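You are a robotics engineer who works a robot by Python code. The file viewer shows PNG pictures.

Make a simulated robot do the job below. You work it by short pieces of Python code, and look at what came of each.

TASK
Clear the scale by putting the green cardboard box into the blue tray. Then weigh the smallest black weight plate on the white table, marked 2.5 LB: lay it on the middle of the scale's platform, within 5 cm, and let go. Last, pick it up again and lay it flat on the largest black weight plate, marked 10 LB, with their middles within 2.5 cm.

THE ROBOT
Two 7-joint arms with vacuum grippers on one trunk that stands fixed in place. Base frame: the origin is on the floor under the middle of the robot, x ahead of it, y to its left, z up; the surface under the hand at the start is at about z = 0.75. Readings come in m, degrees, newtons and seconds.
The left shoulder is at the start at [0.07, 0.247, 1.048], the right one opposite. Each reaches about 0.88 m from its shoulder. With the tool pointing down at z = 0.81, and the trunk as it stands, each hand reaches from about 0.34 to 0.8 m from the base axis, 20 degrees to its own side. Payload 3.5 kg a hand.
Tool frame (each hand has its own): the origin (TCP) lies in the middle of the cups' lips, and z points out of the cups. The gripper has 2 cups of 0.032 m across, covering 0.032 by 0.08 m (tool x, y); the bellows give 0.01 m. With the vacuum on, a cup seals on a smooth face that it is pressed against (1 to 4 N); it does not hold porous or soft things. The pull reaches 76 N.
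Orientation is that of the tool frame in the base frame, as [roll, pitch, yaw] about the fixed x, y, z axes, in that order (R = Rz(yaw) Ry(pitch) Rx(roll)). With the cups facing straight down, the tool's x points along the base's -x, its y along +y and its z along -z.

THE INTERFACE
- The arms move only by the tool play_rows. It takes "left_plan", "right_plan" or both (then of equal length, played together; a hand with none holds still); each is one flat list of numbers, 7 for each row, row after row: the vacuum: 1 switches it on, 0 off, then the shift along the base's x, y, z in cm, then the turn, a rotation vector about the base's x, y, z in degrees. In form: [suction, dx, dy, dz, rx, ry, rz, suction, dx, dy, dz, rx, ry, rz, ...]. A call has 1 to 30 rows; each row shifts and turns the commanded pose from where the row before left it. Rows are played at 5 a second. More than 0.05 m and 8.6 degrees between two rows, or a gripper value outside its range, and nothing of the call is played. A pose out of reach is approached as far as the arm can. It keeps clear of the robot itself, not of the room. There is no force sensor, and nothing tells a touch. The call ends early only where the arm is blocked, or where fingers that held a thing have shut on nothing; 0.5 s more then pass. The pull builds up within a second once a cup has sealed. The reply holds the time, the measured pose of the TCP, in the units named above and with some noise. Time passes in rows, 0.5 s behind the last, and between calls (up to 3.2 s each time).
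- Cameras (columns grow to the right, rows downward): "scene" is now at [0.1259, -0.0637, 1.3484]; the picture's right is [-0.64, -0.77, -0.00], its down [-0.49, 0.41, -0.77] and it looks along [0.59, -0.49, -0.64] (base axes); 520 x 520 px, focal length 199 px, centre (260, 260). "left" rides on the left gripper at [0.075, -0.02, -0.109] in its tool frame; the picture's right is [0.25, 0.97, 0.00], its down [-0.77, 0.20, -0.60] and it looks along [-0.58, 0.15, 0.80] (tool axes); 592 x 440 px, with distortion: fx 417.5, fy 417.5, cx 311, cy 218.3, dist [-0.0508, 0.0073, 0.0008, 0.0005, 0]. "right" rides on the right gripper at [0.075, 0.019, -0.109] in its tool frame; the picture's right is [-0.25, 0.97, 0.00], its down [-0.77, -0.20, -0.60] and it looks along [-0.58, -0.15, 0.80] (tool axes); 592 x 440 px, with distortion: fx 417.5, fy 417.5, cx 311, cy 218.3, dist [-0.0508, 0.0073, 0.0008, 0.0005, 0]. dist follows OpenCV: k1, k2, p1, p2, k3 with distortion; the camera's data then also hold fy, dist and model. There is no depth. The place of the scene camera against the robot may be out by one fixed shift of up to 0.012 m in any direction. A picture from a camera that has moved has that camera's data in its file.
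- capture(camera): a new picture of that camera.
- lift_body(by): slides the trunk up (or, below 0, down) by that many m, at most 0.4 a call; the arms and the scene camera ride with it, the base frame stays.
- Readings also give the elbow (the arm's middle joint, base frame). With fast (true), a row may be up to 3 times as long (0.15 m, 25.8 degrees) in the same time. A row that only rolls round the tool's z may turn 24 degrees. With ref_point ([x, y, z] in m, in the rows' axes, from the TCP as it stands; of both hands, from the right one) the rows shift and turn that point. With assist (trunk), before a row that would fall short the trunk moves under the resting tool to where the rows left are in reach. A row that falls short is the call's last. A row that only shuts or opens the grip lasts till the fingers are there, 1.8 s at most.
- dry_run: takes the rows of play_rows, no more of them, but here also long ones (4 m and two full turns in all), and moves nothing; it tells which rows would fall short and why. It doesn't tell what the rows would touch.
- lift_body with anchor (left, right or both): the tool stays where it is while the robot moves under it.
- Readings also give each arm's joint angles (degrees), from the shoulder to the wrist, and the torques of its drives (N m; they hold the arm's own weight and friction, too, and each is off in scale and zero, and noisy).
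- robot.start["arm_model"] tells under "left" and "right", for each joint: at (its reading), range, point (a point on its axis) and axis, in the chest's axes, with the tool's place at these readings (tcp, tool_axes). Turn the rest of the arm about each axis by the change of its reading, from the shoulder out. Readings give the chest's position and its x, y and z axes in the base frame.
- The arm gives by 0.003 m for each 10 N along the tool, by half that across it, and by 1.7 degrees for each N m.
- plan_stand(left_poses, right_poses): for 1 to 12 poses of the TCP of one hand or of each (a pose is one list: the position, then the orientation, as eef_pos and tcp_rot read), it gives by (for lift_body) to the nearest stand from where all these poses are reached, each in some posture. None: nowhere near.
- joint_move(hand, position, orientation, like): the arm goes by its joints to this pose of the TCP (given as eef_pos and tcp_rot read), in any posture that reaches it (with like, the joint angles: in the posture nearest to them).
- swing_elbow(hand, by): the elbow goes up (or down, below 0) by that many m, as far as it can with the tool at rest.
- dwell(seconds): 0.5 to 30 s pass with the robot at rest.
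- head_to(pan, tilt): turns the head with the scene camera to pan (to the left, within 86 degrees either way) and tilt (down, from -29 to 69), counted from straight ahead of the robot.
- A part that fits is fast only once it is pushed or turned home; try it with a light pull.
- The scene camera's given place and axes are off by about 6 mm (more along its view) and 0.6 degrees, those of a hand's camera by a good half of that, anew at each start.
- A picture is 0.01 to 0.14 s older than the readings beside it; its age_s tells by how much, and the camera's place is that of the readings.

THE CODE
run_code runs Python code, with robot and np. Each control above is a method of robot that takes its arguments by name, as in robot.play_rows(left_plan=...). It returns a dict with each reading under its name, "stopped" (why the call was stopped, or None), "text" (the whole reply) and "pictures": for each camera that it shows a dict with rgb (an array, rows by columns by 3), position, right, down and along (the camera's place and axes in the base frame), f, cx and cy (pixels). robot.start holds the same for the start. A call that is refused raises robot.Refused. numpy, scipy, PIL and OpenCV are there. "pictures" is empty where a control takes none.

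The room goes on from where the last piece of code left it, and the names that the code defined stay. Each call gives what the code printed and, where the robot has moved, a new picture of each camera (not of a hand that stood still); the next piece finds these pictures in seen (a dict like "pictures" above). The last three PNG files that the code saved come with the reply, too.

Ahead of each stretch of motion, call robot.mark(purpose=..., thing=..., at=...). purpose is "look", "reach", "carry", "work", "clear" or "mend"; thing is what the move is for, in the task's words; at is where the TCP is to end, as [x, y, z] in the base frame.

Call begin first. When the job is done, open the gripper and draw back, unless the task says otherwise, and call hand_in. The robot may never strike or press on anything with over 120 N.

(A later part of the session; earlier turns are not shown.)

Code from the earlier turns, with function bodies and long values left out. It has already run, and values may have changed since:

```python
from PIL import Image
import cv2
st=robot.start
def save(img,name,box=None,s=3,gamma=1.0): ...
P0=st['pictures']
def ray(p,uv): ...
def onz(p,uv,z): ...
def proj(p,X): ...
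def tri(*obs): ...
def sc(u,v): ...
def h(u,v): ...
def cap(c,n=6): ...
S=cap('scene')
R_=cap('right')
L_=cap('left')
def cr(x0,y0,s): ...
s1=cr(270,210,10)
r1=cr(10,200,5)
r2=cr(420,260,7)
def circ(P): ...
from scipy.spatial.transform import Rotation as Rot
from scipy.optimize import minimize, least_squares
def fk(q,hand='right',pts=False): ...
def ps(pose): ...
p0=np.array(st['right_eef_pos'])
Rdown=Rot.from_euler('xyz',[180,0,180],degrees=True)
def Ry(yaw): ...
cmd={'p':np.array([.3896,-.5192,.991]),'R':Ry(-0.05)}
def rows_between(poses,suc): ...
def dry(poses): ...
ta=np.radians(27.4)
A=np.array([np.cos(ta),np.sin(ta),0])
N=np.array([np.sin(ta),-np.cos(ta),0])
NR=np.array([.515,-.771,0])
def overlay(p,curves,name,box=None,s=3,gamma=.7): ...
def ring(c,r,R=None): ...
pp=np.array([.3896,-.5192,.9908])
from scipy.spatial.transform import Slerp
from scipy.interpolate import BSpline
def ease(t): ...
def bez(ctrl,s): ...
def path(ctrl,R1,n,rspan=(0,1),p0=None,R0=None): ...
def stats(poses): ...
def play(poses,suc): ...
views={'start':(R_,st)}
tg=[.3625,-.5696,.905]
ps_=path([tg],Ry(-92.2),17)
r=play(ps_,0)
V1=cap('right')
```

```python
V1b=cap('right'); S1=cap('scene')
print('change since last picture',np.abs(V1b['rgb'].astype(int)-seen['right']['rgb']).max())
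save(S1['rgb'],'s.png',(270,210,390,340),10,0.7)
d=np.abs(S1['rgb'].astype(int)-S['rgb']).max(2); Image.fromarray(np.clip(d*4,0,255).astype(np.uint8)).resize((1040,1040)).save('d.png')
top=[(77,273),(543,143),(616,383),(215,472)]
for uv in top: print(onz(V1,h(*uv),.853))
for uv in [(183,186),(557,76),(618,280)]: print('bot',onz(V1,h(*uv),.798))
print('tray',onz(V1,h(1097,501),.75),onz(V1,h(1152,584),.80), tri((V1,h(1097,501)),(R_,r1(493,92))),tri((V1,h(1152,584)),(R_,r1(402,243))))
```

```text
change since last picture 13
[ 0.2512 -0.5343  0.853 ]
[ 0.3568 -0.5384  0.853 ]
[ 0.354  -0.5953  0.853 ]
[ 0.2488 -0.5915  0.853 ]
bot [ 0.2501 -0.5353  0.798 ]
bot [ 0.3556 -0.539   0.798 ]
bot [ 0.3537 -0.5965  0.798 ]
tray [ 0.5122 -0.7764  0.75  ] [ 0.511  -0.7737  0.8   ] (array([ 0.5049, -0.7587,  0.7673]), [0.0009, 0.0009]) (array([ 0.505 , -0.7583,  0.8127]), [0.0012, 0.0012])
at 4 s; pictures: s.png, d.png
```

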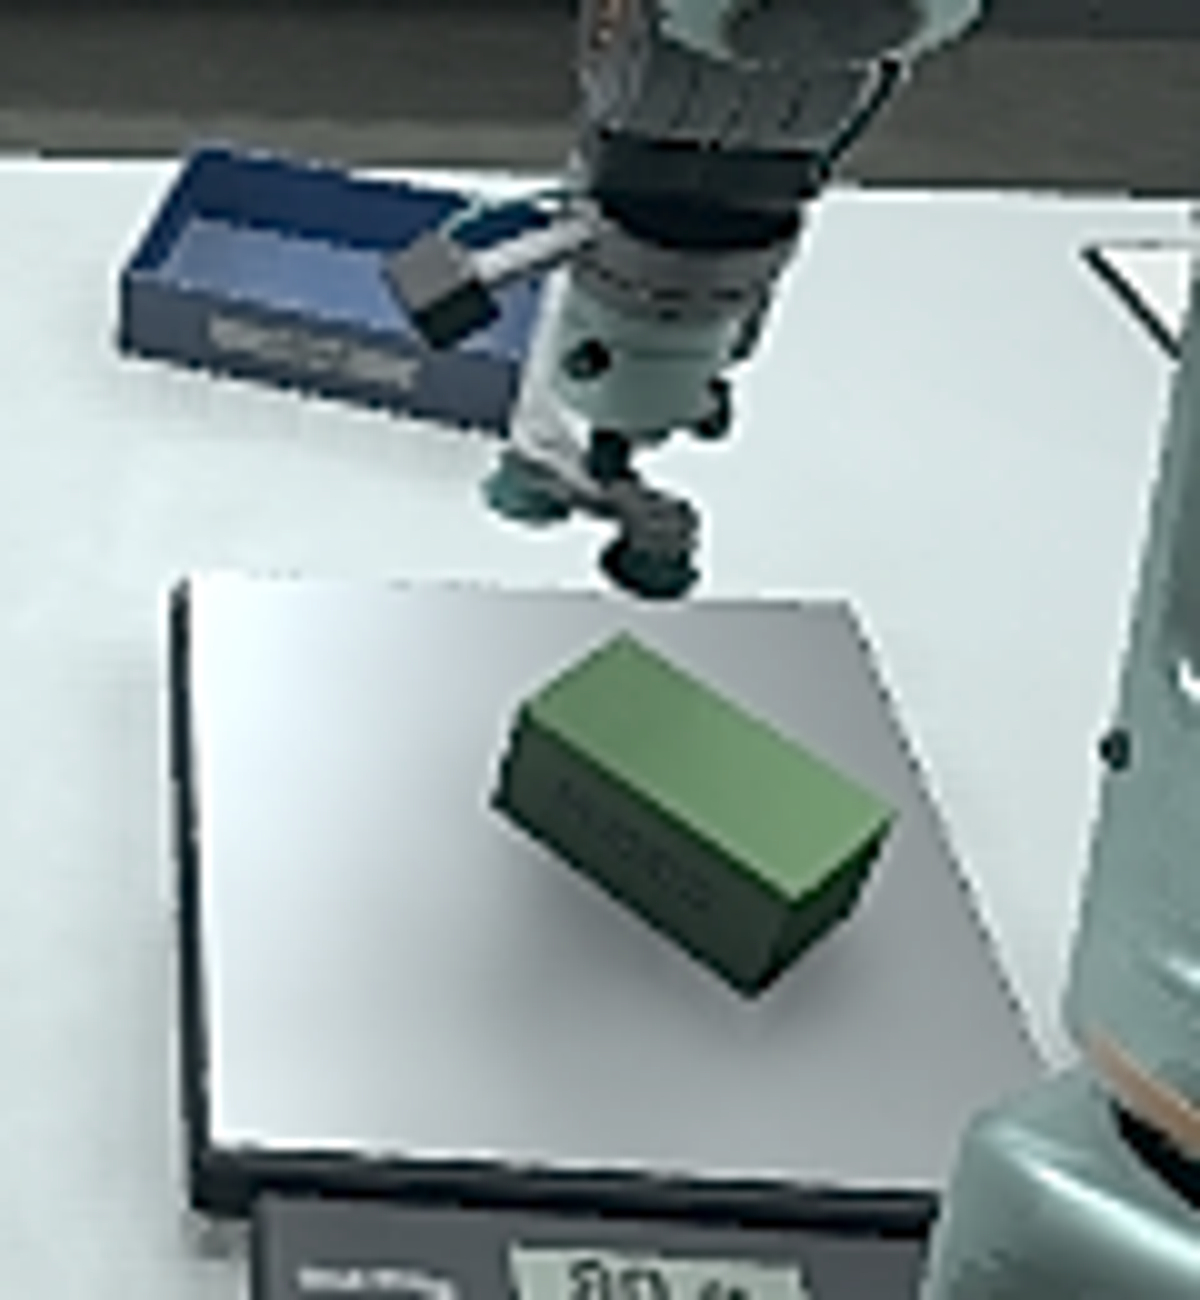

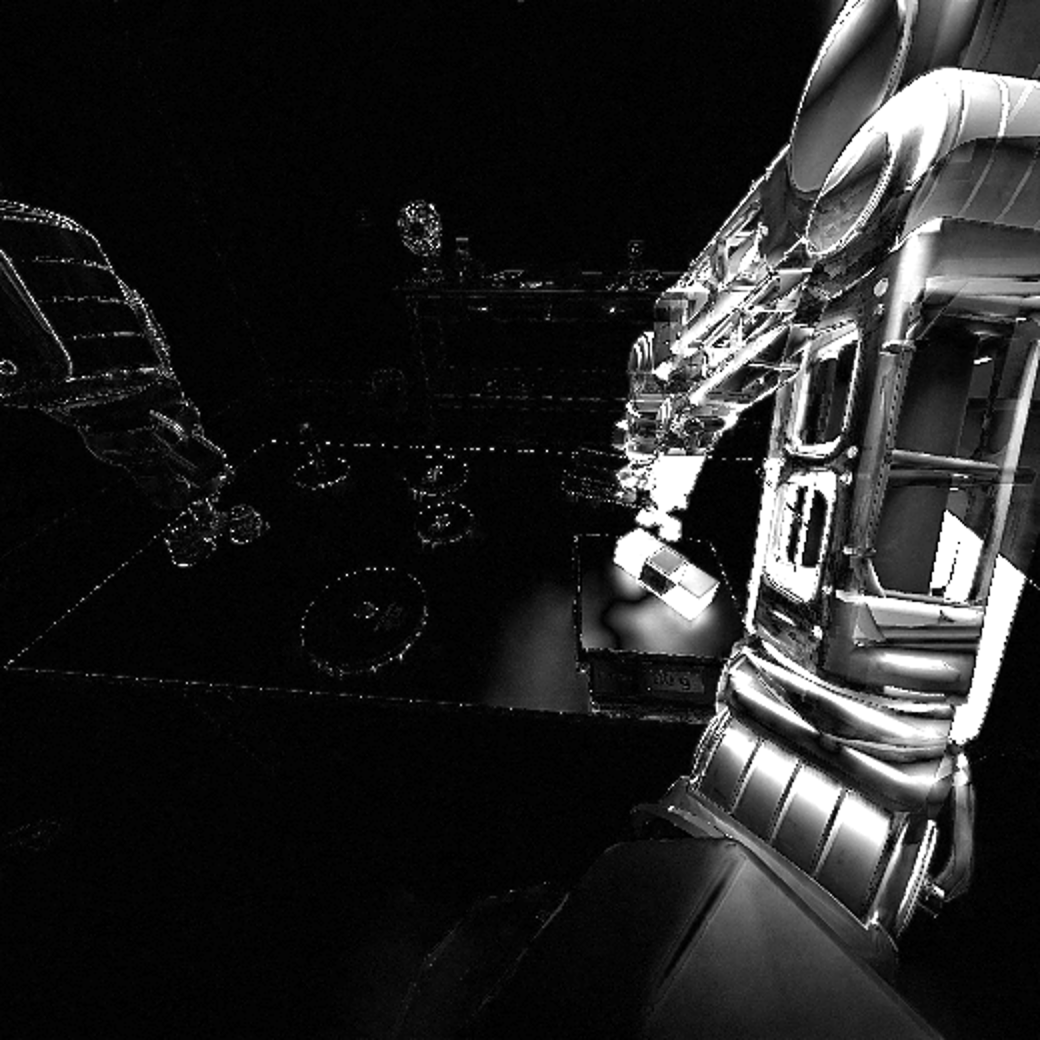

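```python
from scipy.ndimage import map_coordinates, gaussian_filter
def refine_edge(p,uv,nrm,w=3,ch=None):
    g=p['rgb'].astype(float); g=g.mean(2) if ch is None else g[...,ch]
    t=np.arange(-w,w+.01,.1); nrm=np.array(nrm)/np.linalg.norm(nrm)
    v=map_coordinates(g,[uv[1]+t*nrm[1],uv[0]+t*nrm[0]],order=3); dv=np.abs(np.gradient(v))
    i=np.argmax(dv); return np.array(uv)+t[i]*nrm,dv[i]*10
c4=cr(170,130,4)
cupA=[c4(*x) for x in [(102,360),(120,305),(160,263),(220,237),(290,232),(360,248),(420,282),(462,325)]]
cupB=[c4(*x) for x in [(661,280),(675,215),(720,155),(790,112),(880,94),(970,110),(1040,165),(1069,240)]]
cA=np.array(c4(290,385));cB=np.array(c4(865,265))
cupA=[refine_edge(R_,x,np.array(x)-cA)[0] for x in cupA]; cupB=[refine_edge(R_,x,np.array(x)-cB)[0] for x in cupB]
# nominal hand-camera pose in the tool frame
def camR(p):
    M=np.c_[p['right'],p['down'],p['along']]; return Rot.from_matrix(M)
def in_tool(p,r):
    Rt=Rot.from_euler('xyz',r['right_tcp_rot'],degrees=True)
    return Rt.inv().apply(p['position']-np.array(r['right_eef_pos'])),(Rt.inv()*camR(p)).as_matrix()
print(in_tool(P0['right'],st)); print(r['pictures'].keys())
for k in r['pictures']:
    if k=='right': print(in_tool(r['pictures'][k],r))
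print(in_tool(V1,r)); print(robot.capture(camera='right').keys())
```

```text
(array([ 0.0746,  0.0203, -0.1078]), array([[-0.2521, -0.7702, -0.5858],
       [ 0.9677, -0.2019, -0.151 ],
       [-0.0019, -0.605 ,  0.7963]]))
dict_keys([])
(array([ 0.0769,  0.0196, -0.1083]), array([[-0.2514, -0.7698, -0.5867],
       [ 0.9679, -0.1991, -0.1536],
       [ 0.0014, -0.6065,  0.7951]]))
dict_keys(['stopped', 'text', 'taken', 'pictures'])
at 4 s; pictures: none, as the robot has not moved
```

```python
Mnom=Rot.from_matrix(np.array([[-0.2517,-0.770,-0.586],[0.9678,-0.2005,-0.152],[0,-0.6058,0.7957]]))
tnom=np.array([.075,.0193,-.109])
def mkcam(p,pos,R):
    q=dict(p); M=R.as_matrix(); q.update(position=pos,right=M[:,0],down=M[:,1],along=M[:,2]); return q
def adj(p,*es):
    R=camR(p); pos=np.array(p['position'])
    for e in es: pos=pos+R.apply(e[:3]); R=R*Rot.from_rotvec(e[3:])
    return mkcam(p,pos,R)
CT=mkcam(R_,tnom,Mnom)
class BA:
    def __init__(s): s.P={}; s.F=[]
    def par(s,n,v,sig=None): s.P[n]=(np.atleast_1d(np.array(v,float)),None if sig is None else np.ones(np.size(v))*np.array(sig,float))
    def un(s,x):
        o={};i=0
        for n,(v,_) in s.P.items(): o[n]=x[i:i+len(v)];i+=len(v)
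        return o
    def res(s,x):
        o=s.un(x); out=[(o[n]-v)/sg for n,(v,sg) in s.P.items() if sg is not None]
        o['cam']={k:adj(p,*[o[e] for e in es]) for k,(p,es) in cams.items()}; s.o=o
        s.last=[np.ravel(f(o)) for n,f in s.F]
        return np.concatenate(out+s.last)
    def solve(s,show=None):
        x0=np.concatenate([v for v,_ in s.P.values()]); q=least_squares(s.res,x0,x_scale='jac',loss='soft_l1',f_scale=2,max_nfev=30)
        sd=s.un(np.sqrt(np.diag(np.linalg.pinv(q.jac.T@q.jac)))); s.res(q.x)
        for n in s.P:
            if not n.startswith('v'): print(n,s.o[n],'+-',sd[n])
        print({n:round(float(np.sqrt(np.mean(l**2))),2) for (n,f),l in zip(s.F,s.last)}); return s.o
ba=BA(); d2r=np.pi/180
ba.par('eR',[0]*6,[.003]*3+[.3*d2r]*3); ba.par('eL',[0]*6,[.003]*3+[.3*d2r]*3); ba.par('eS',[0]*6,[.005,.005,.007]+[.5*d2r]*3)
cams={'S':(S,['eS']),'L':(L_,['eL']),'CT':(CT,['eR','vct'])}
ba.par('vct',[0]*6,[.0005]*3+[.05*d2r]*3)
def addview(n,p): ba.par('v'+n,[0]*6,[.001]*3+[.12*d2r]*3); cams[n]=(p,['eR','v'+n])
addview('R0',R_); addview('R1',V1)
def circ_res(cam,uvs,c,r):
    P=np.array([onz(cam,uv,c[2]) for uv in uvs]); v=P-c; v=v/np.linalg.norm(v,axis=1)[:,None]
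    a=proj(cam,c+r*v); t=proj(cam,c+r*v+1e-4*np.c_[-v[:,1],v[:,0],0*v[:,0]])-a; t/=np.linalg.norm(t,axis=1)[:,None]
    e=np.array(uvs)-a; return e[:,0]*t[:,1]-e[:,1]*t[:,0]
ba.par('cup',[.016,0],[.0003,.0007])
ba.F.append(('cups',lambda o:np.r_[circ_res(o['cam']['CT'],cupA,np.array([0,-.024,o['cup'][1]]),o['cup'][0]),circ_res(o['cam']['CT'],cupB,np.array([0,.024,o['cup'][1]]),o['cup'][0])]/.5))
ba.par('zt',.75,.006); ba.par('zs',.798); ba.par('boxd',[.106,.057,.055]); ba.par('box0',[.3625,-.57,-.04]); ba.par('box1',[.303,-.565,-.04])
ba.par('tray',[.634,-.787,.478,.196,.137,.05]); ba.par('scale',[.331,-.549,.79,.266,.266]); ba.par('sp',[.774,-.38,.014,.0635,.0205]); ba.par('bp',[.641,-.134,.022,.115,.02])
def cor(pose,d,sx,sy,z):
    c,s_=np.cos(pose[2]),np.sin(pose[2]); return np.array([pose[0]+c*sx*d[0]/2-s_*sy*d[1]/2,pose[1]+s_*sx*d[0]/2+c*sy*d[1]/2,z])
def pts(name,cam,fn,obs,sig):
    uv=np.array([u for _,u in obs])
    ba.F.append((name,lambda o:(proj(o['cam'][cam],np.array([fn(o,*k) for k,_ in obs]))-uv)/sig))
def line(name,cam,fn,k0,k1,uvs,sig):
    def f(o):
        c=o['cam'][cam]; n=np.cross(fn(o,*k0)-c['position'],fn(o,*k1)-c['position']); n/=np.linalg.norm(n)
        return np.array([ray(c,uv)[1]@n for uv in uvs])*c['f']/sig
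    ba.F.append((name,f))
bx=lambda n:(lambda o,sx,sy,t:cor(o[n],o['boxd'],sx,sy,o['zs'][0]+t*o['boxd'][2]))
tr=lambda o,sx,sy,t:cor(o['tray'],o['tray'][3:],sx,sy,o['zt'][0]+t*o['tray'][5])
scl=lambda o,sx,sy:cor(o['scale'],o['scale'][3:],sx,sy,o['zs'][0])
pts('b0S','S',bx('box0'),[((1,1,1),s1(394,607)),((1,-1,1),s1(496,539)),((-1,-1,1),s1(742,708)),((-1,1,1),s1(644,783)),((1,1,0),s1(376,702)),((-1,1,0),s1(606,878))],.5)
pts('b1S','S',bx('box1'),[((1,1,1),s1(520,702)),((1,-1,1),s1(622,631)),((-1,-1,1),s1(895,815)),((-1,1,1),s1(797,901)),((1,1,0),s1(492,802)),((-1,1,0),s1(750,998))],.5)
pts('b0R','R0',bx('box0'),[((1,1,1),h(567,246)),((1,-1,1),h(399,283)),((1,1,0),h(574,186))],1)
line('b0Rl','R0',bx('box0'),(1,-1,1),(-1,-1,1),[h(280,0)],1)
pts('b1R','R1',bx('box1'),[((-1,1,1),h(76,273)),((1,1,1),h(543,143)),((1,-1,1),h(617,384)),((-1,-1,1),h(215,473)),((-1,1,0),h(183,185)),((1,1,0),h(557,75)),((1,-1,0),h(619,280))],1)
pts('trS','S',tr,[((-1,1,0),s1(508,440)),((1,1,0),s1(117,352)),((1,1,1),s1(122,268)),((1,-1,1),s1(197,146))],.5)
pts('trR0','R0',tr,[((-1,1,0),r1(493,92)),((1,1,0),r1(1182,545)),((-1,1,1),r1(402,243)),((-1,-1,1),r1(92,555)),((1,-1,1),r1(808,928))],.7)
pts('trR1','R1',tr,[((-1,1,0),h(1097,501)),((-1,1,1),h(1152,584))],.7)
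pts('scS','S',scl,[((1,-1),s1(187,577)),((-1,-1),s1(850,603)),((1,1),s1(212,1146))],.6)
line('scS1','S',scl,(1,1),(-1,1),[s1(950,1192)],.6); line('scS2','S',scl,(-1,-1),(-1,1),[s1(1020,1015)],.6)
pts('scR0','R0',scl,[((1,-1),h(631,400))],1); line('scR0a','R0',scl,(1,-1),(-1,-1),[h(0,100)],1); line('scR0b','R0',scl,(1,-1),(1,1),[h(916,0)],1)
line('scR1a','R1',scl,(1,-1),(-1,-1),[h(1171,2),h(876,357)],1); line('scR1b','R1',scl,(-1,-1),(-1,1),[h(0,366),h(390,512)],1)
spc=lambda o:np.array([*o['sp'][:2],o['zt'][0]+o['sp'][2]]); bpc=lambda o:np.array([*o['bp'][:2],o['zt'][0]+o['bp'][2]])
pts('spS','S',spc,[((),sc(459,349))],.5); pts('bpS','S',bpc,[((),sc(263,577))],.5); pts('bpL','L',bpc,[((),h(372,190))],.7)
ba.F.append(('spR',lambda o:np.r_[circ_res(o['cam']['R0'],[r2(*x) for x in [(175,450),(300,260),(450,190),(620,160),(800,200),(892,340),(800,505),(640,595),(430,630),(250,580)]],spc(o),o['sp'][3]),
   circ_res(o['cam']['R0'],[r2(*x) for x in [(420,437),(470,372),(570,347),(648,400),(600,468),(505,496)]],spc(o),o['sp'][4]),
   circ_res(o['cam']['R0'],[r2(*x) for x in [(240,272),(350,188),(450,143),(610,118)]],spc(o)-[0,0,o['sp'][2]],o['sp'][3])]/.7))
ba.par('bp',[.641,-.134,.022,.115,.02],[1,1,.005,.01,.01])
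o=ba.solve()
```

```text
eR [-0.0003 -0.0023 -0.0026  0.002   0.0003 -0.0014] +- [0.0006 0.0008 0.0008 0.0031 0.0029 0.002 ]
eL [ 0.0007 -0.0014 -0.0002  0.0019  0.0008  0.0008] +- [0.0026 0.0027 0.003  0.0049 0.0048 0.0052]
eS [-0.0009  0.0001 -0.     -0.0078  0.0037  0.006 ] +- [0.0034 0.0033 0.0039 0.0039 0.004  0.0039]
cup [ 0.0163 -0.    ] +- [0.0001 0.0007]
zt [0.7501] +- [0.0033]
zs [0.7953] +- [0.0024]
boxd [0.1081 0.0583 0.0539] +- [0.0011 0.0006 0.0009]
box0 [ 0.3614 -0.5704 -0.0365] +- [0.0011 0.0012 0.0078]
box1 [ 0.3011 -0.5634 -0.0366] +- [0.0012 0.0012 0.0043]
tray [ 0.6321 -0.7873  0.4865  0.1966  0.1387  0.0482] +- [0.0029 0.0036 0.0056 0.002  0.0021 0.0009]
scale [ 0.3277 -0.5472  0.7884  0.2659  0.2676] +- [0.0013 0.0014 0.0041 0.0025 0.0027]
sp [ 0.7739 -0.377   0.0106  0.0642  0.0204] +- [0.004  0.0018 0.0008 0.0007 0.0005]
bp [ 0.6391 -0.1329  0.0204  0.115   0.02  ] +- [0.0047 0.0028 0.0048 0.01   0.01  ]
{'cups': 0.24, 'b0S': 0.71, 'b1S': 0.53, 'b0R': 0.39, 'b0Rl': 0.08, 'b1R': 0.57, 'trS': 0.56, 'trR0': 0.58, 'trR1': 0.22, 'scS': 0.61, 'scS1': 0.32, 'scS2': 0.17, 'scR0': 0.29, 'scR0a': 0.03, 'scR0b': 0.35, 'scR1a': 0.4, 'scR1b': 0.14, 'spS': 0.44, 'bpS': 0.26, 'bpL': 0.09, 'spR': 1.08}
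at 4 s; pictures: none, as the robot has not moved
```

```python
g=np.array([.297,-.5632,.8440])
ps_=path([[.31,-.5645,.90],[g[0],g[1],.885],[g[0],g[1],.865],g],Ry(-92.1),10)
ps_+=[ps_[-1]]*2
print(stats(ps_),dry(ps_))
robot.mark(purpose='reach',thing='green cardboard box',at=list(map(float,g)))
r=play(ps_,[0]*8+[1]*4)
V2=cap('right'); S2=cap('scene'); views['gripbox']=(V2,r)
save(S2['rgb'],'s.png',(270,220,390,360),8,0.7); save(V2['rgb'],'r.png',None,2)
```

```text
(12, np.float64(1.68), np.float64(0.02)) every row is in reach
stopped None | cmd [ 0.297  -0.5632  0.844 ] [180.    0.   87.9]
clock: 6.2
left_eef_pos: [0.5277, -0.0221, 1.0865]
left_tcp_rot: [180.0, 0.0, 179.9]
left_joint angles: [149.3, -11.9, 40.9, 73.5, 39.4, -71.7, 3.0]
left_joint torques: [18.84, 5.21, 0.91, -8.41, 0.04, -0.05, 0.0]
left_elbow: [0.2692, 0.1518, 1.332]
right_eef_pos: [0.2957, -0.5637, 0.8508]
right_tcp_rot: [180.0, 0.1, 87.9]
right_joint angles: [153.7, 22.6, -53.2, 121.8, -9.3, -24.6, 40.0]
right_joint torques: [-1.78, 4.4, 0.29, 4.33, 0.21, -0.44, -0.07]
right_elbow: [0.2261, -0.4081, 1.3267]
right joints allow a turn about the tool's z of: [140.0, -220.0]
trunk travel left (down, up): [-0.543, 0.297]
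chest position: [0.0002, 0.001, 1.0481]
chest axes: [[1.0, -0.0002, 0.0007], [0.0002, 1.0, -0.0009], [-0.0007, 0.0009, 1.0]]
head pan, tilt: [-39.9, 39.8]
at 6 s; pictures: scene, right, s.png, r.png
```

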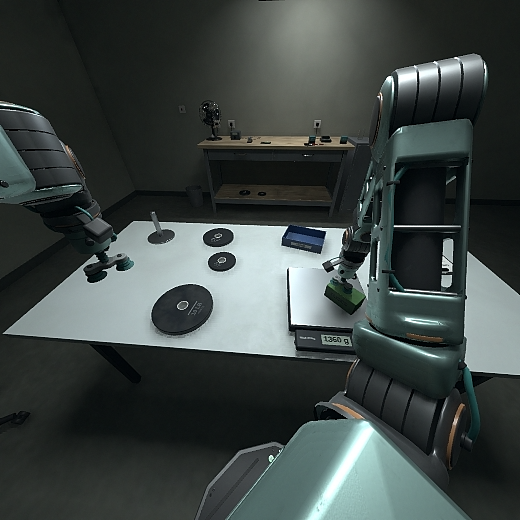

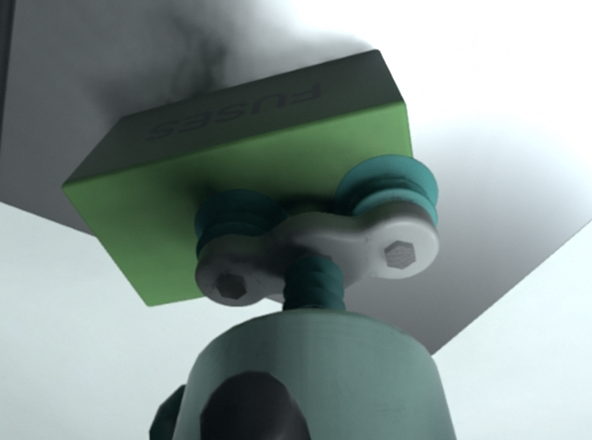

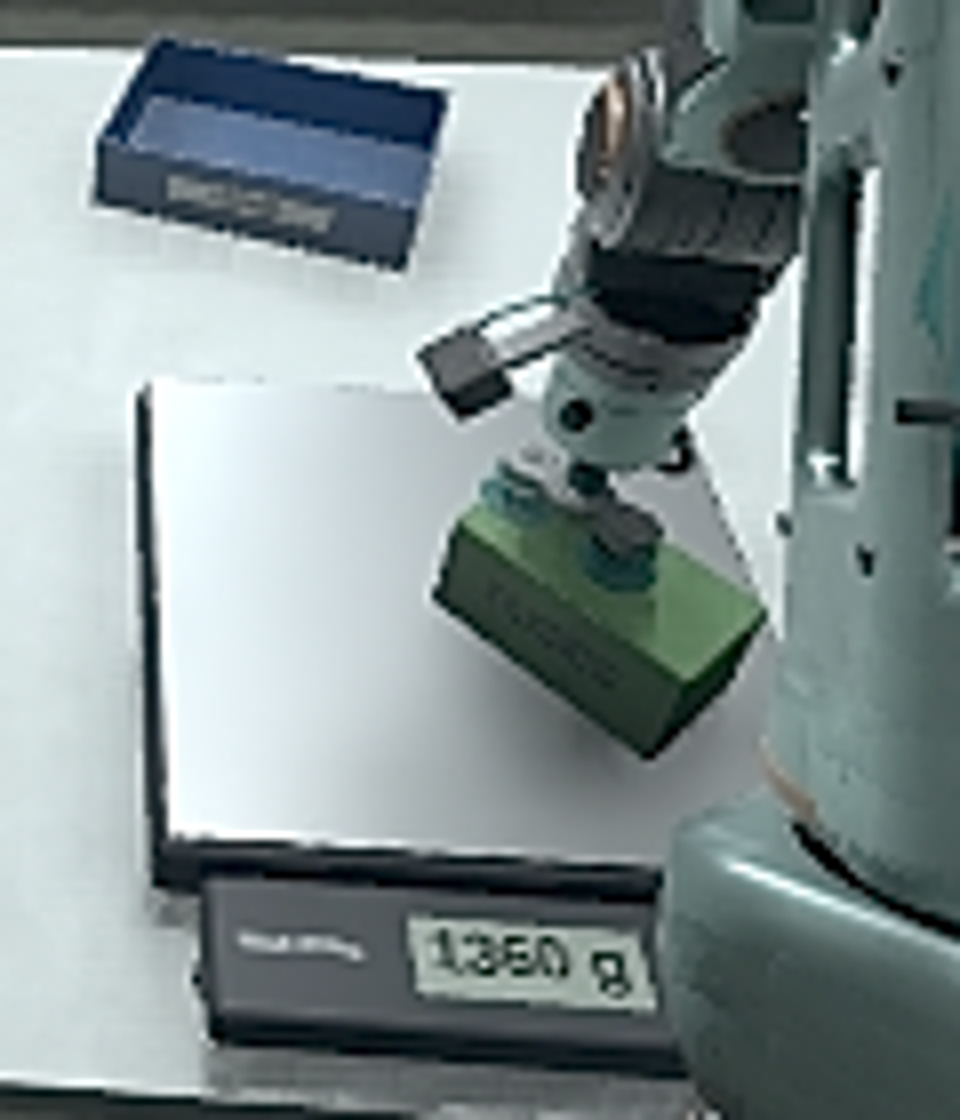

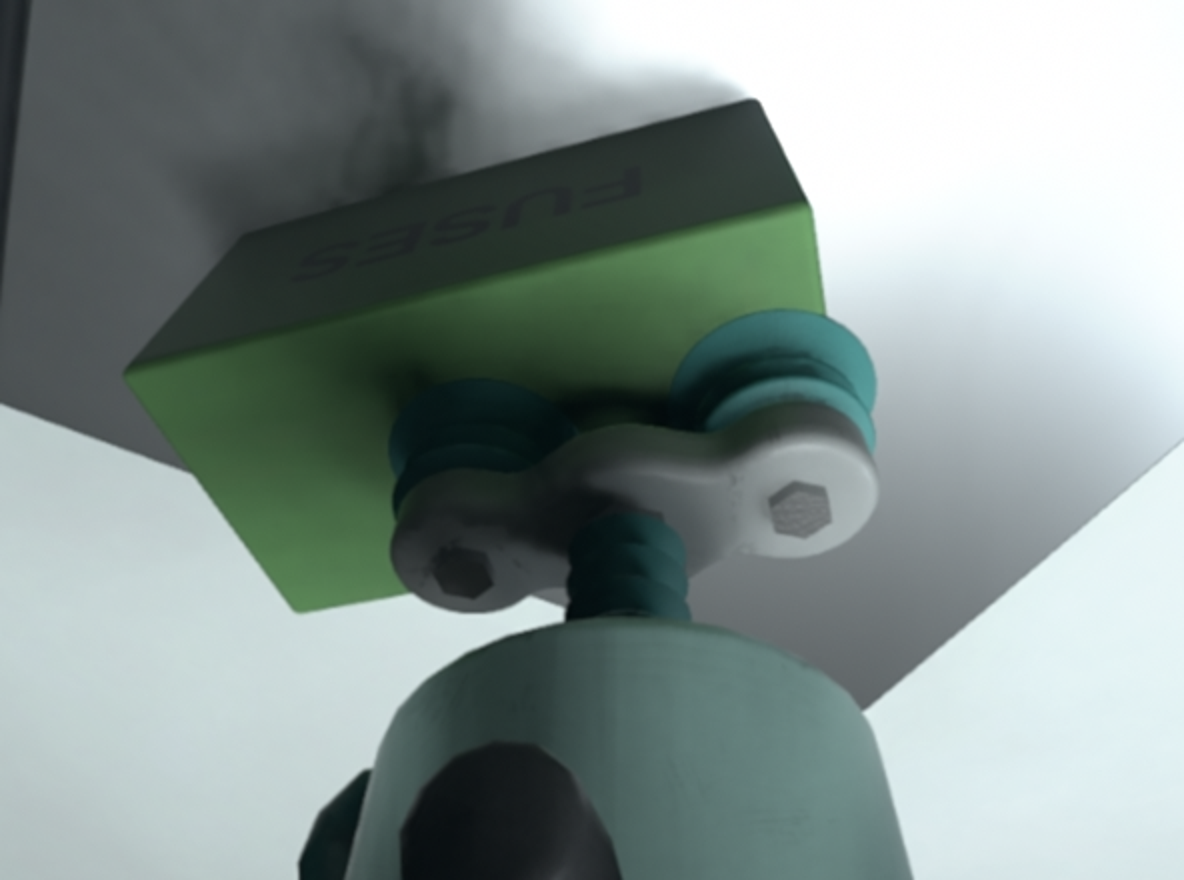

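```python
addview('R2',V2); cams['S2']=(S2,['eS'])
ba.par('box2',[.275,-.562,-.04])
pts('b2R','R2',bx('box2'),[((-1,1,1),h(121,374)),((1,1,1),h(811,203)),((-1,-1,1),h(296,615)),((-1,1,0),h(242,234)),((1,1,0),h(757,96))],1)
s2=cr(270,220,8)
pts('trS2','S2',tr,[((-1,1,0),s2(406,272)),((1,1,0),s2(93,202)),((1,1,1),s2(97,135)),((1,-1,1),s2(158,37)),((-1,-1,1),s2(451,88)),((-1,1,1),s2(421,201))],.5)
line('scR2a','R2',scl,(1,-1),(-1,-1),[h(1183,438),h(864,709)],1); line('scR2b','R2',scl,(-1,-1),(-1,1),[h(0,403),h(190,474)],1)
ba.F.append(('touchbox',lambda o:[(o['zs'][0]+o['boxd'][2]-.8515)/.0007]))
o=ba.solve()
gripP=np.array(r['right_eef_pos']); gripR=Ry(-92.1)
corn=np.array([bx('box2')(o,sx,sy,t) for t in (0,1) for sx in (-1,1) for sy in (-1,1)])
cornT=gripR.inv().apply(corn-gripP); print(cornT)
ta=o['tray'][2]; A=np.array([np.cos(ta),np.sin(ta),0]); N=np.array([np.sin(ta),-np.cos(ta),0]); NR=tr(o,-1,1,0); print(NR)
def place(th,ma,mn,dz=.003):
    Rt=Rot.from_rotvec(-A*np.radians(th))*Ry(np.degrees(ta)-90)
    c=Rt.apply(cornT)
    return NR+A*(.003+ma-(c@A).min())+N*(.003+mn-(c@N).min())+np.array([0,0,dz-c[:,2].min()]),Rt
for th in (20,22,24,26):
  for m in (.012,.016):
    pt,Rt=place(th,m,m); w=pt-Rt.apply([0,0,.19])
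    print(th,m,pt,np.linalg.norm(w-[.0695,-.247,1.047]),dry([([.3,-.563,.91],gripR),(pt+[0,0,.075],Rt),(pt,Rt)])[:100])
```

```text
eR [-0.0005 -0.002  -0.0031  0.0014  0.0017 -0.001 ] +- [0.0006 0.0007 0.0007 0.0027 0.0028 0.0019]
eL [-0.0003 -0.0013 -0.0005  0.002  -0.0006  0.0004] +- [0.0025 0.0027 0.0029 0.0049 0.0046 0.0052]
eS [-0.0005 -0.0021  0.0022 -0.0094  0.0039  0.0078] +- [0.0031 0.0029 0.0034 0.0035 0.0037 0.0037]
cup [ 0.0163 -0.0004] +- [0.0001 0.0007]
zt [0.7528] +- [0.0028]
zs [0.7975] +- [0.001]
boxd [0.1074 0.058  0.0535] +- [0.0008 0.0005 0.0006]
box0 [ 0.3614 -0.5695 -0.0368] +- [0.001  0.0011 0.0077]
box1 [ 0.3015 -0.5624 -0.0366] +- [0.001  0.001  0.0043]
tray [ 0.6304 -0.7846  0.4859  0.1954  0.1374  0.0481] +- [0.0026 0.0033 0.0053 0.0017 0.0019 0.0008]
scale [ 0.3279 -0.546   0.7866  0.2642  0.2661] +- [0.0012 0.0012 0.0039 0.0018 0.0023]
sp [ 0.7719 -0.3768  0.0106  0.064   0.0203] +- [0.0037 0.0017 0.0008 0.0007 0.0005]
bp [ 0.6383 -0.1342  0.0203  0.115   0.02  ] +- [0.0046 0.0025 0.0048 0.01   0.01  ]
box2 [ 0.2781 -0.56   -0.0361] +- [0.001  0.0011 0.0043]
{'cups': 0.24, 'b0S': 0.71, 'b1S': 0.52, 'b0R': 0.37, 'b0Rl': 0.18, 'b1R': 0.57, 'trS': 0.53, 'trR0': 0.58, 'trR1': 0.32, 'scS': 0.63, 'scS1': 0.31, 'scS2': 0.27, 'scR0': 0.31, 'scR0a': 0.32, 'scR0b': 0.59, 'scR1a': 0.39, 'scR1b': 0.16, 'spS': 0.56, 'bpS': 0.24, 'bpL': 0.08, 'spR': 1.1, 'b2R': 0.29, 'trS2': 0.65, 'scR2a': 0.43, 'scR2b': 0.32, 'touchbox': 0.71}
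[[-0.0259 -0.0714  0.0533]
 [ 0.032  -0.0714  0.0533]
 [-0.0259  0.036   0.0533]
 [ 0.0321  0.036   0.0533]
 [-0.0259 -0.0714 -0.0002]
 [ 0.032  -0.0714 -0.0002]
 [-0.0259  0.036  -0.0002]
 [ 0.0321  0.036  -0.0002]]
[ 0.5119 -0.7695  0.7528]
20 0.012 [ 0.6094 -0.7692  0.8169] 0.6915682534747765 every row is in reach
20 0.016 [ 0.6148 -0.7708  0.8169] 0.6966765121221055 right hand would fall short: row 2, 3 (row 2: the arm is stretched; short by 0.003 m and 0.0 degrees
22 0.012 [ 0.6092 -0.7688  0.8172] 0.6855452942362539 every row is in reach
22 0.016 [ 0.6146 -0.7705  0.8172] 0.6906599542087333 every row is in reach
24 0.012 [ 0.609  -0.7684  0.8175] 0.6796095106937426 every row is in reach
24 0.016 [ 0.6144 -0.7701  0.8175] 0.6847303267225432 every row is in reach
26 0.012 [ 0.6088 -0.768   0.8178] 0.6737718849621214 every row is in reach
26 0.016 [ 0.6142 -0.7697  0.8178] 0.6788985669668012 every row is in reach
at 6 s; pictures: scene
```

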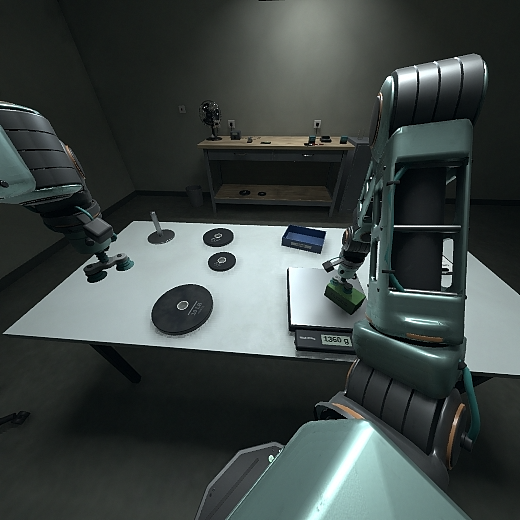

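```python
pt,Rt=place(23,.014,.014)
robot.mark(purpose='carry',thing='green cardboard box',at=list(map(float,pt)))
ps_=path([[.298,-.5635,.878]],gripR,5)
r=play(ps_,1)
V3=cap('right'); S3=cap('scene')
save(S3['rgb'],'s.png',(270,220,390,360),8,0.7); save(V3['rgb'],'r.png',None,2)
```

```text
stopped None | cmd [ 0.298  -0.5635  0.878 ] [180.    0.   87.9]
clock: 7.6
left_eef_pos: [0.5282, -0.0226, 1.0868]
left_tcp_rot: [180.0, 0.0, 179.9]
left_joint angles: [149.4, -12.0, 40.8, 73.5, 39.4, -71.8, 2.9]
left_joint torques: [18.89, 5.49, 1.16, -7.95, 0.0, 0.04, 0.0]
left_elbow: [0.2659, 0.1535, 1.3332]
right_eef_pos: [0.2975, -0.5641, 0.8798]
right_tcp_rot: [-179.7, 0.1, 87.8]
right_joint angles: [156.9, 19.5, -54.6, 121.4, -9.2, -29.5, 40.1]
right_joint torques: [0.96, 1.18, -0.35, 2.36, 0.46, -0.29, -0.01]
right_elbow: [0.2138, -0.3936, 1.3417]
right joints allow a turn about the tool's z of: [130.0, -220.0]
trunk travel left (down, up): [-0.543, 0.297]
chest position: [-0.0004, -0.0008, 1.0475]
chest axes: [[1.0, 0.0, 0.0], [0.0, 1.0, -0.0001], [0.0, 0.0001, 1.0]]
head pan, tilt: [-39.9, 39.8]
at 8 s; pictures: scene, right, s.png, r.png
```

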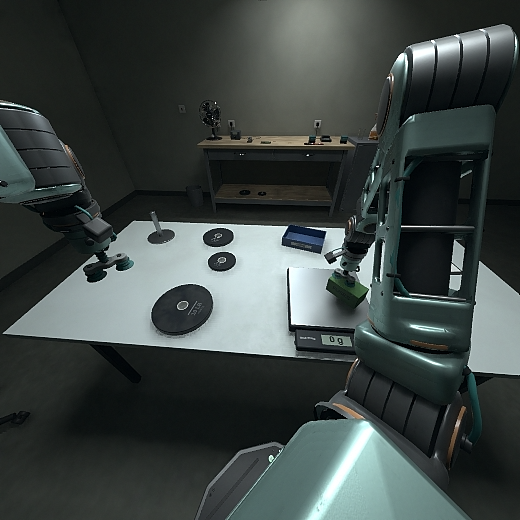

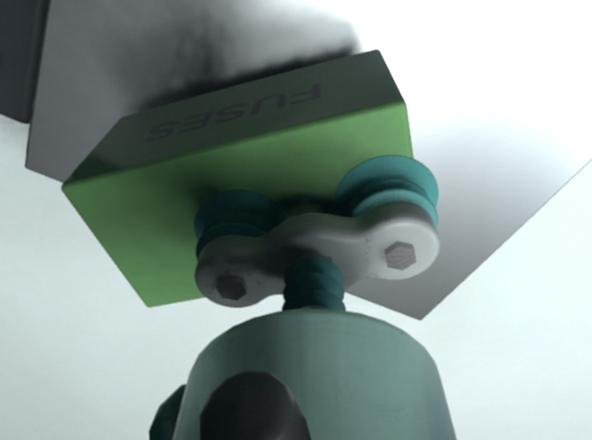

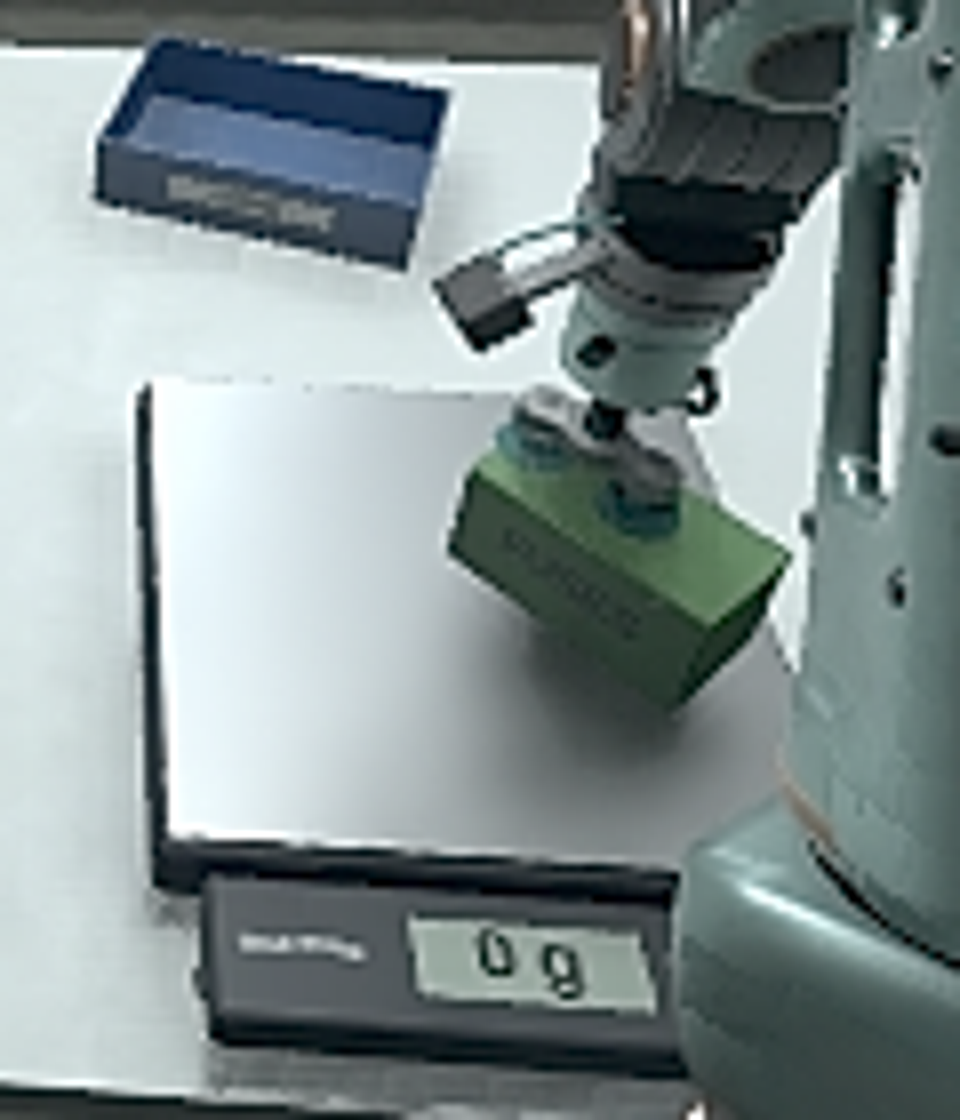

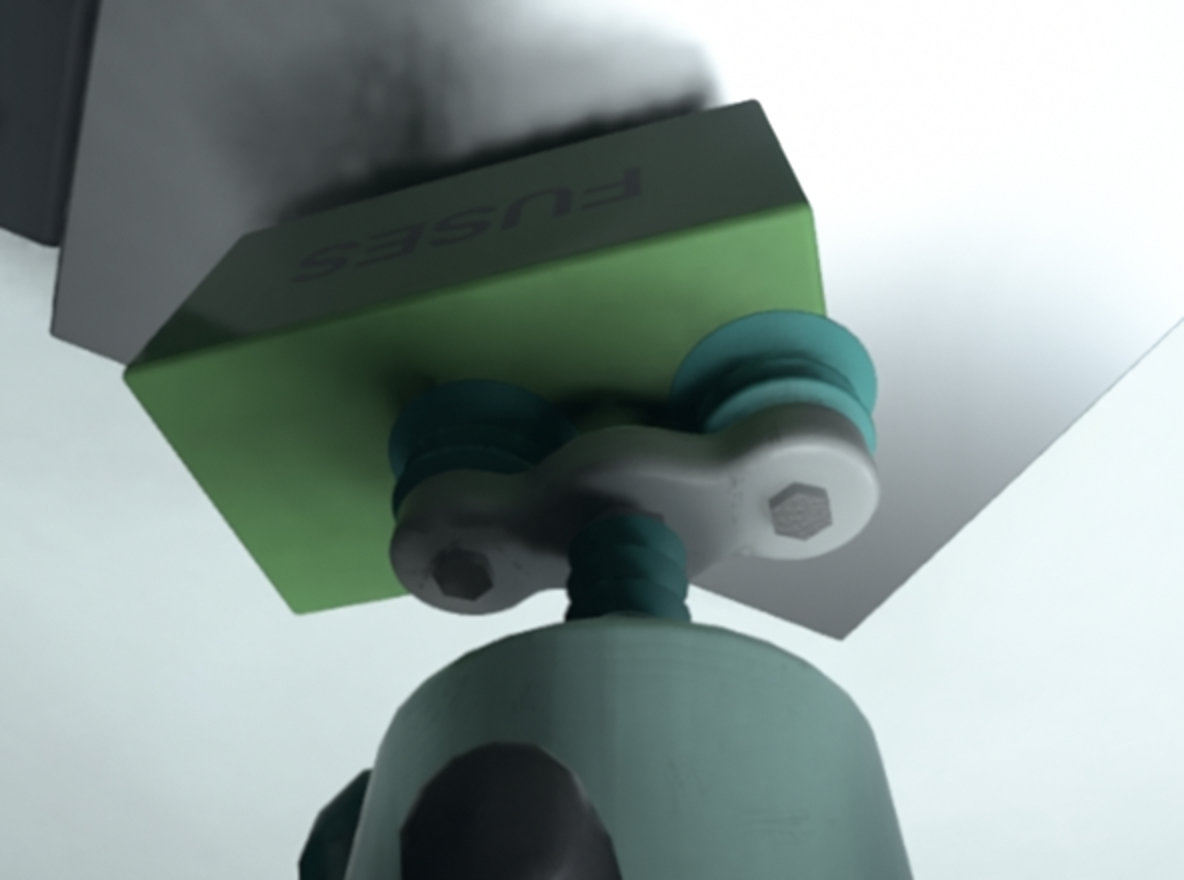

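```python
addview('R3',V3); pts('scR3','R3',scl,[((-1,-1),h(843,641)),((-1,1),h(51,333))],1)
hv=pt+[0,0,.068]
ps_=path([[.32,-.578,.905],[.55,-.728,.915],hv],Rt,16); print(stats(ps_),dry(ps_))
r=play(ps_,1)
V4=cap('right'); S4=cap('scene')
save(S4['rgb'],'s.png',(265,190,345,270),12,0.7)
C4=adj(V4,o['eR'])
overlay(C4,[[tr(o,*k,t) for k in ((1,1),(1,-1),(-1,-1),(-1,1))] for t in (0,1)],'r.png',None,2)
```

```text
(16, np.float64(3.71), np.float64(3.67)) every row is in reach
stopped None | cmd [ 0.6118 -0.7695  0.8854] [180.      23.     117.8416]
clock: 11.1
left_eef_pos: [0.5294, -0.0242, 1.0862]
left_tcp_rot: [180.0, 0.0, 179.9]
left_joint angles: [149.4, -11.9, 40.9, 73.5, 39.4, -71.8, 3.0]
left_joint torques: [18.46, 4.98, 1.02, -8.31, 0.04, -0.05, 0.0]
left_elbow: [0.2659, 0.1535, 1.3332]
right_eef_pos: [0.6113, -0.7703, 0.8843]
right_tcp_rot: [-180.0, 22.9, 117.7]
right_joint angles: [109.1, 38.0, -27.3, 29.0, -11.2, -54.1, 31.9]
right_joint torques: [3.13, 3.85, -1.8, 2.45, 0.86, 0.08, 0.02]
right_elbow: [0.3375, -0.4767, 1.1102]
right joints allow a turn about the tool's z of: [180.0, -220.0]
trunk travel left (down, up): [-0.543, 0.297]
chest position: [-0.0003, -0.0012, 1.0475]
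chest axes: [[1.0, 0.0, -0.0001], [0.0, 1.0, 0.0003], [0.0001, -0.0003, 1.0]]
head pan, tilt: [-39.9, 39.8]
at 11 s; pictures: scene, right, s.png, r.png
```

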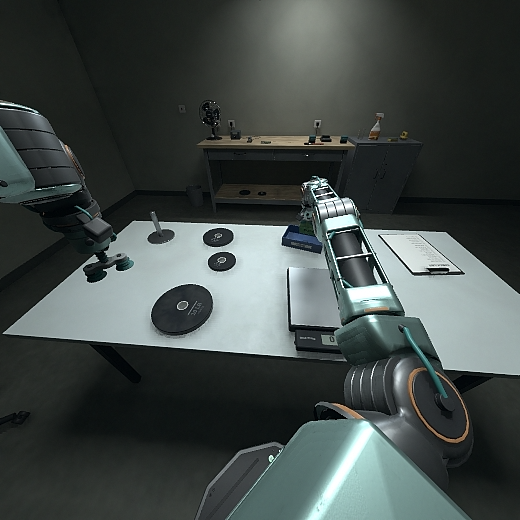

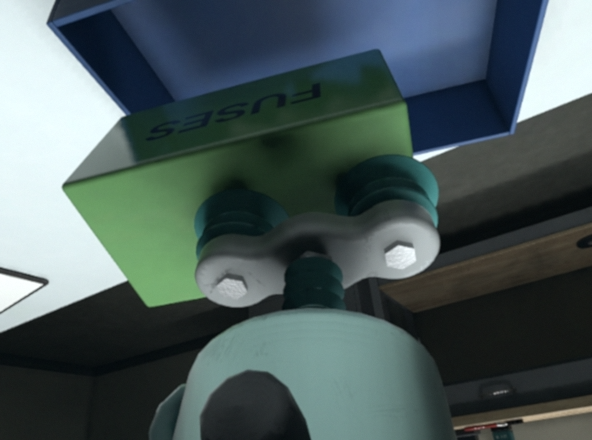

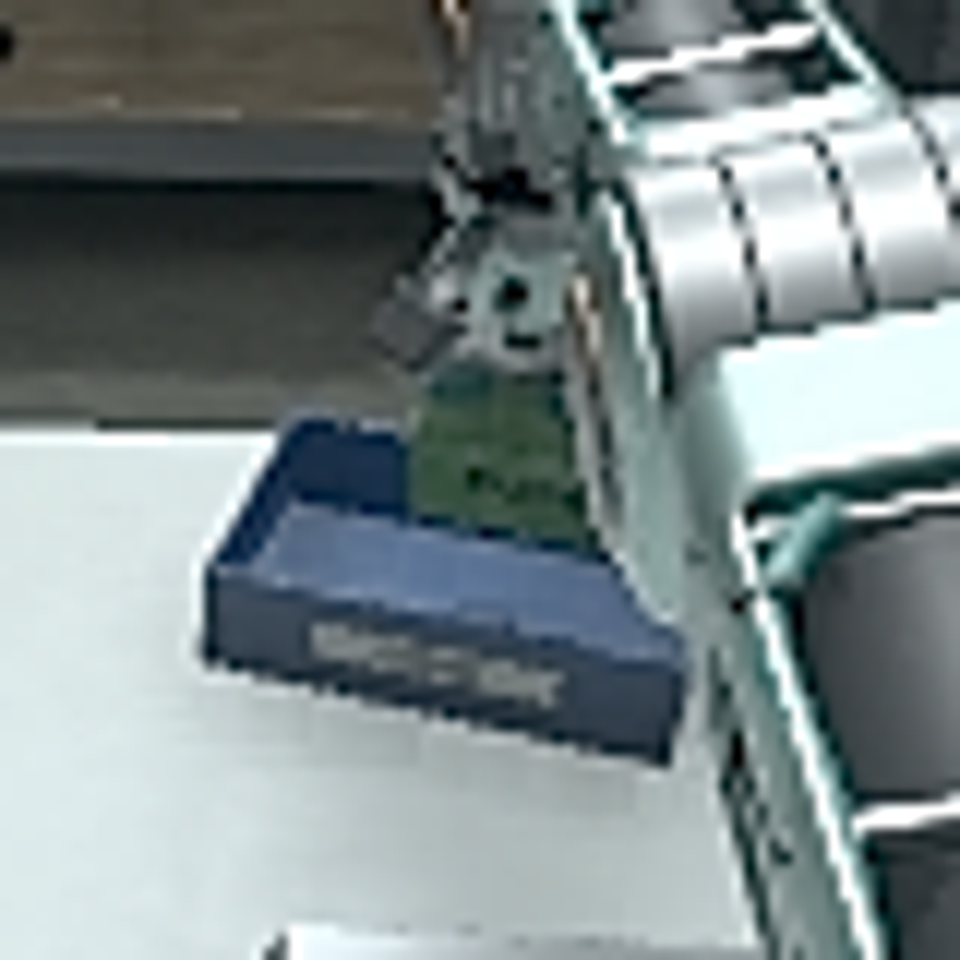

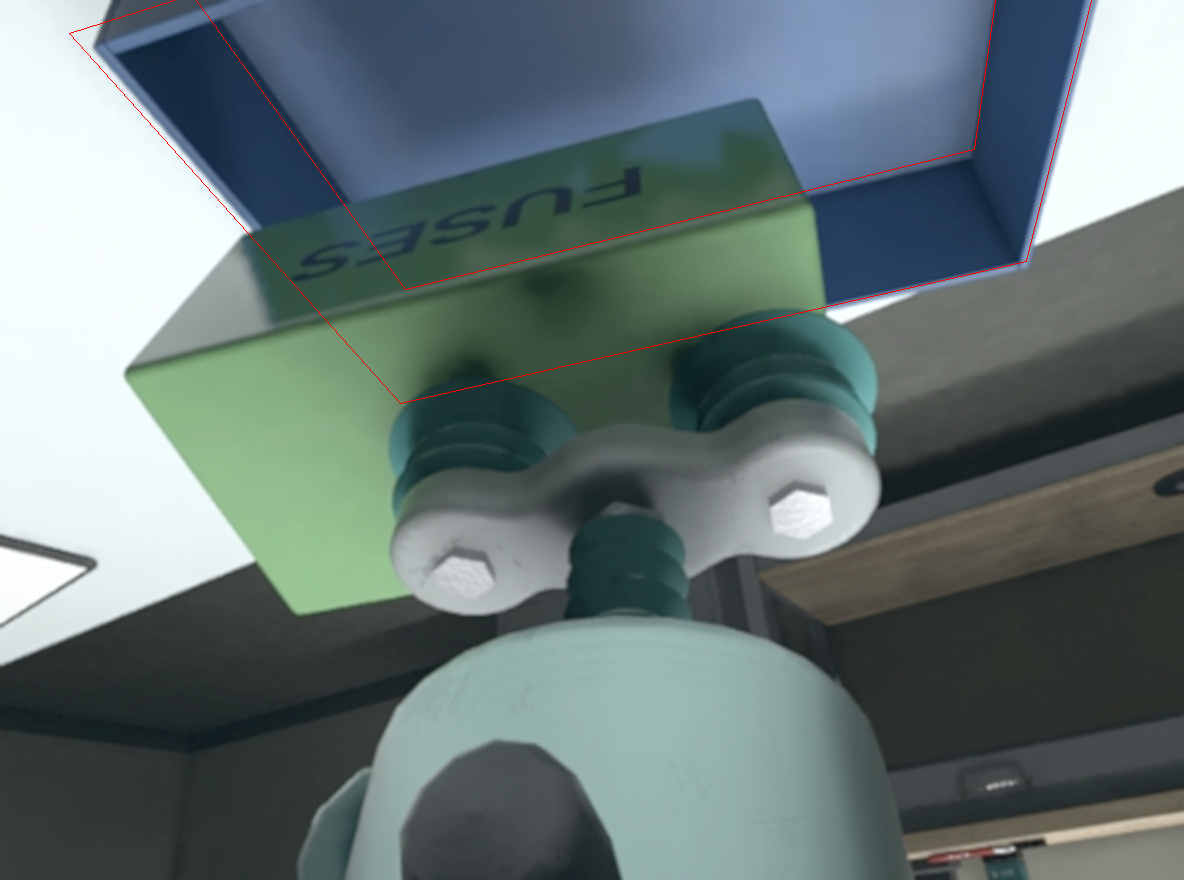

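```python
addview('R4',V4)
pts('trR4','R4',tr,[((-1,1,1),h(95,42)),((1,-1,1),h(1029,267))],1)
line('trR4a','R4',tr,(1,1,1),(1,-1,1),[h(1097,2)],1); line('trR4b','R4',tr,(-1,1,1),(-1,-1,1),[h(254,228)],1); line('trR4c','R4',tr,(1,-1,1),(-1,-1,1),[h(830,310)],1)
ba.par('wall',[.003,.003],[.0007,.001])
tri_=lambda o,sx,sy:cor(o['tray'],o['tray'][3:5]-2*o['wall'][0],sx,sy,o['zt'][0]+o['wall'][1])
pts('trR4i','R4',tri_,[((1,-1),h(972,159))],1); line('trR4j','R4',tri_,(-1,1),(-1,-1),[h(222,18),h(350,200)],1); line('trR4k','R4',tri_,(1,1),(1,-1),[h(993,2)],1)
pts('trR0i','R0',tri_,[((1,-1),r1(850,772))],.7)
o=ba.solve()
ta=o['tray'][2]; A=np.array([np.cos(ta),np.sin(ta),0]); N=np.array([np.sin(ta),-np.cos(ta),0]); NR=tr(o,-1,1,0); print(NR)
c=Rt.apply(cornT)+pt-NR; print('margins',(c@A).min()-.003,(c@N).min()-.003,c[:,2].min())
for th in (22,23):
    p2,R2=place(th,.011,.010); print(p2,np.linalg.norm(p2-R2.apply([0,0,.19])-[.0695,-.247,1.047]),dry([(p2,R2)]))
```

```text
eR [-0.0005 -0.0017 -0.0035  0.0022  0.0013 -0.0014] +- [0.0006 0.0007 0.0007 0.0024 0.0025 0.0017]
eL [ 0.0001 -0.0008 -0.0002  0.0011  0.      0.0004] +- [0.0024 0.0026 0.0029 0.0048 0.0045 0.0051]
eS [-0.     -0.0024  0.0009 -0.0095  0.0028  0.0073] +- [0.0031 0.0029 0.0031 0.0033 0.0034 0.0035]
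cup [ 0.0163 -0.0007] +- [0.0001 0.0007]
zt [0.75] +- [0.0016]
zs [0.7968] +- [0.001]
boxd [0.1079 0.0582 0.0539] +- [0.0007 0.0004 0.0006]
box0 [ 0.3616 -0.5701 -0.0375] +- [0.0009 0.0009 0.0075]
box1 [ 0.3015 -0.5628 -0.0362] +- [0.0009 0.0009 0.004 ]
tray [ 0.6336 -0.7883  0.4851  0.1974  0.1389  0.0483] +- [0.0013 0.0015 0.0043 0.0011 0.0012 0.0007]
scale [ 0.3287 -0.5474  0.7867  0.2649  0.2649] +- [0.0009 0.0009 0.0031 0.0017 0.0017]
sp [ 0.7758 -0.3767  0.0108  0.0644  0.0204] +- [0.0023 0.0014 0.0008 0.0006 0.0005]
bp [ 0.6401 -0.1337  0.021   0.115   0.02  ] +- [0.0044 0.0024 0.0047 0.01   0.01  ]
box2 [ 0.2781 -0.5602 -0.0359] +- [0.001  0.001  0.0041]
wall [0.0027 0.0034] +- [0.0005 0.0008]
{'cups': 0.23, 'b0S': 0.73, 'b1S': 0.57, 'b0R': 0.4, 'b0Rl': 0.19, 'b1R': 0.55, 'trS': 0.53, 'trR0': 0.63, 'trR1': 0.18, 'scS': 0.75, 'scS1': 0.32, 'scS2': 0.28, 'scR0': 0.16, 'scR0a': 0.47, 'scR0b': 0.48, 'scR1a': 0.41, 'scR1b': 0.22, 'spS': 0.86, 'bpS': 0.14, 'bpL': 0.05, 'spR': 1.09, 'b2R': 0.35, 'trS2': 0.69, 'scR2a': 0.49, 'scR2b': 0.29, 'touchbox': 1.02, 'scR3': 0.24, 'trR4': 0.49, 'trR4a': 0.29, 'trR4b': 0.18, 'trR4c': 0.11, 'trR4i': 0.13, 'trR4j': 0.42, 'trR4k': 0.7, 'trR0i': 0.46}
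[ 0.5139 -0.7729  0.75  ]
margins 0.013819683248812251 0.009979237320764008 0.005782224432734129
[ 0.6094 -0.771   0.8145] 0.6873651534644805 every row is in reach
[ 0.6093 -0.7708  0.8146] 0.6843895074073755 every row is in reach
at 11 s; pictures: scene
```

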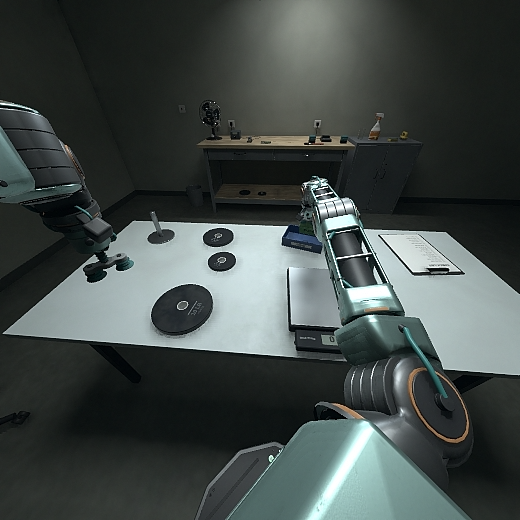

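```python
p2,R2=place(22,.012,.010,.0038)
robot.mark(purpose='carry',thing='green cardboard box',at=list(map(float,p2)))
ps_=path([p2],R2,8); print(stats(ps_),dry(ps_))
r=play(ps_,1)
V5=cap('right'); S5=cap('scene')
save(S5['rgb'],'s.png',(265,190,345,270),12,0.7)
overlay(adj(V5,o['eR']),[[tr(o,*k,t) for k in ((1,1),(1,-1),(-1,-1),(-1,1))] for t in (0,1)],'r.png',None,2)
```

```text
(8, np.float64(1.34), np.float64(0.19)) every row is in reach
stopped None | cmd [ 0.6103 -0.7705  0.8153] [180.      22.     117.7946]
clock: 13.1
left_eef_pos: [0.5295, -0.0241, 1.0861]
left_tcp_rot: [180.0, 0.0, 179.9]
left_joint angles: [149.4, -11.9, 40.9, 73.5, 39.4, -71.8, 3.0]
left_joint torques: [18.67, 5.26, 1.09, -8.31, 0.03, 0.0, 0.01]
left_elbow: [0.2659, 0.1535, 1.3332]
right_eef_pos: [0.6114, -0.7708, 0.8166]
right_tcp_rot: [179.7, 22.2, 118.0]
right_joint angles: [99.5, 39.9, -21.1, 24.9, -10.6, -51.0, 32.0]
right_joint torques: [3.2, 4.94, -1.41, 2.42, 0.68, 0.15, -0.04]
right_elbow: [0.3377, -0.485, 1.0625]
right joints allow a turn about the tool's z of: [170.0, -210.0]
trunk travel left (down, up): [-0.543, 0.297]
chest position: [-0.0002, -0.0012, 1.0475]
chest axes: [[1.0, 0.0, -0.0002], [0.0, 1.0, 0.0003], [0.0002, -0.0003, 1.0]]
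head pan, tilt: [-39.9, 39.8]
at 13 s; pictures: scene, right, s.png, r.png
```

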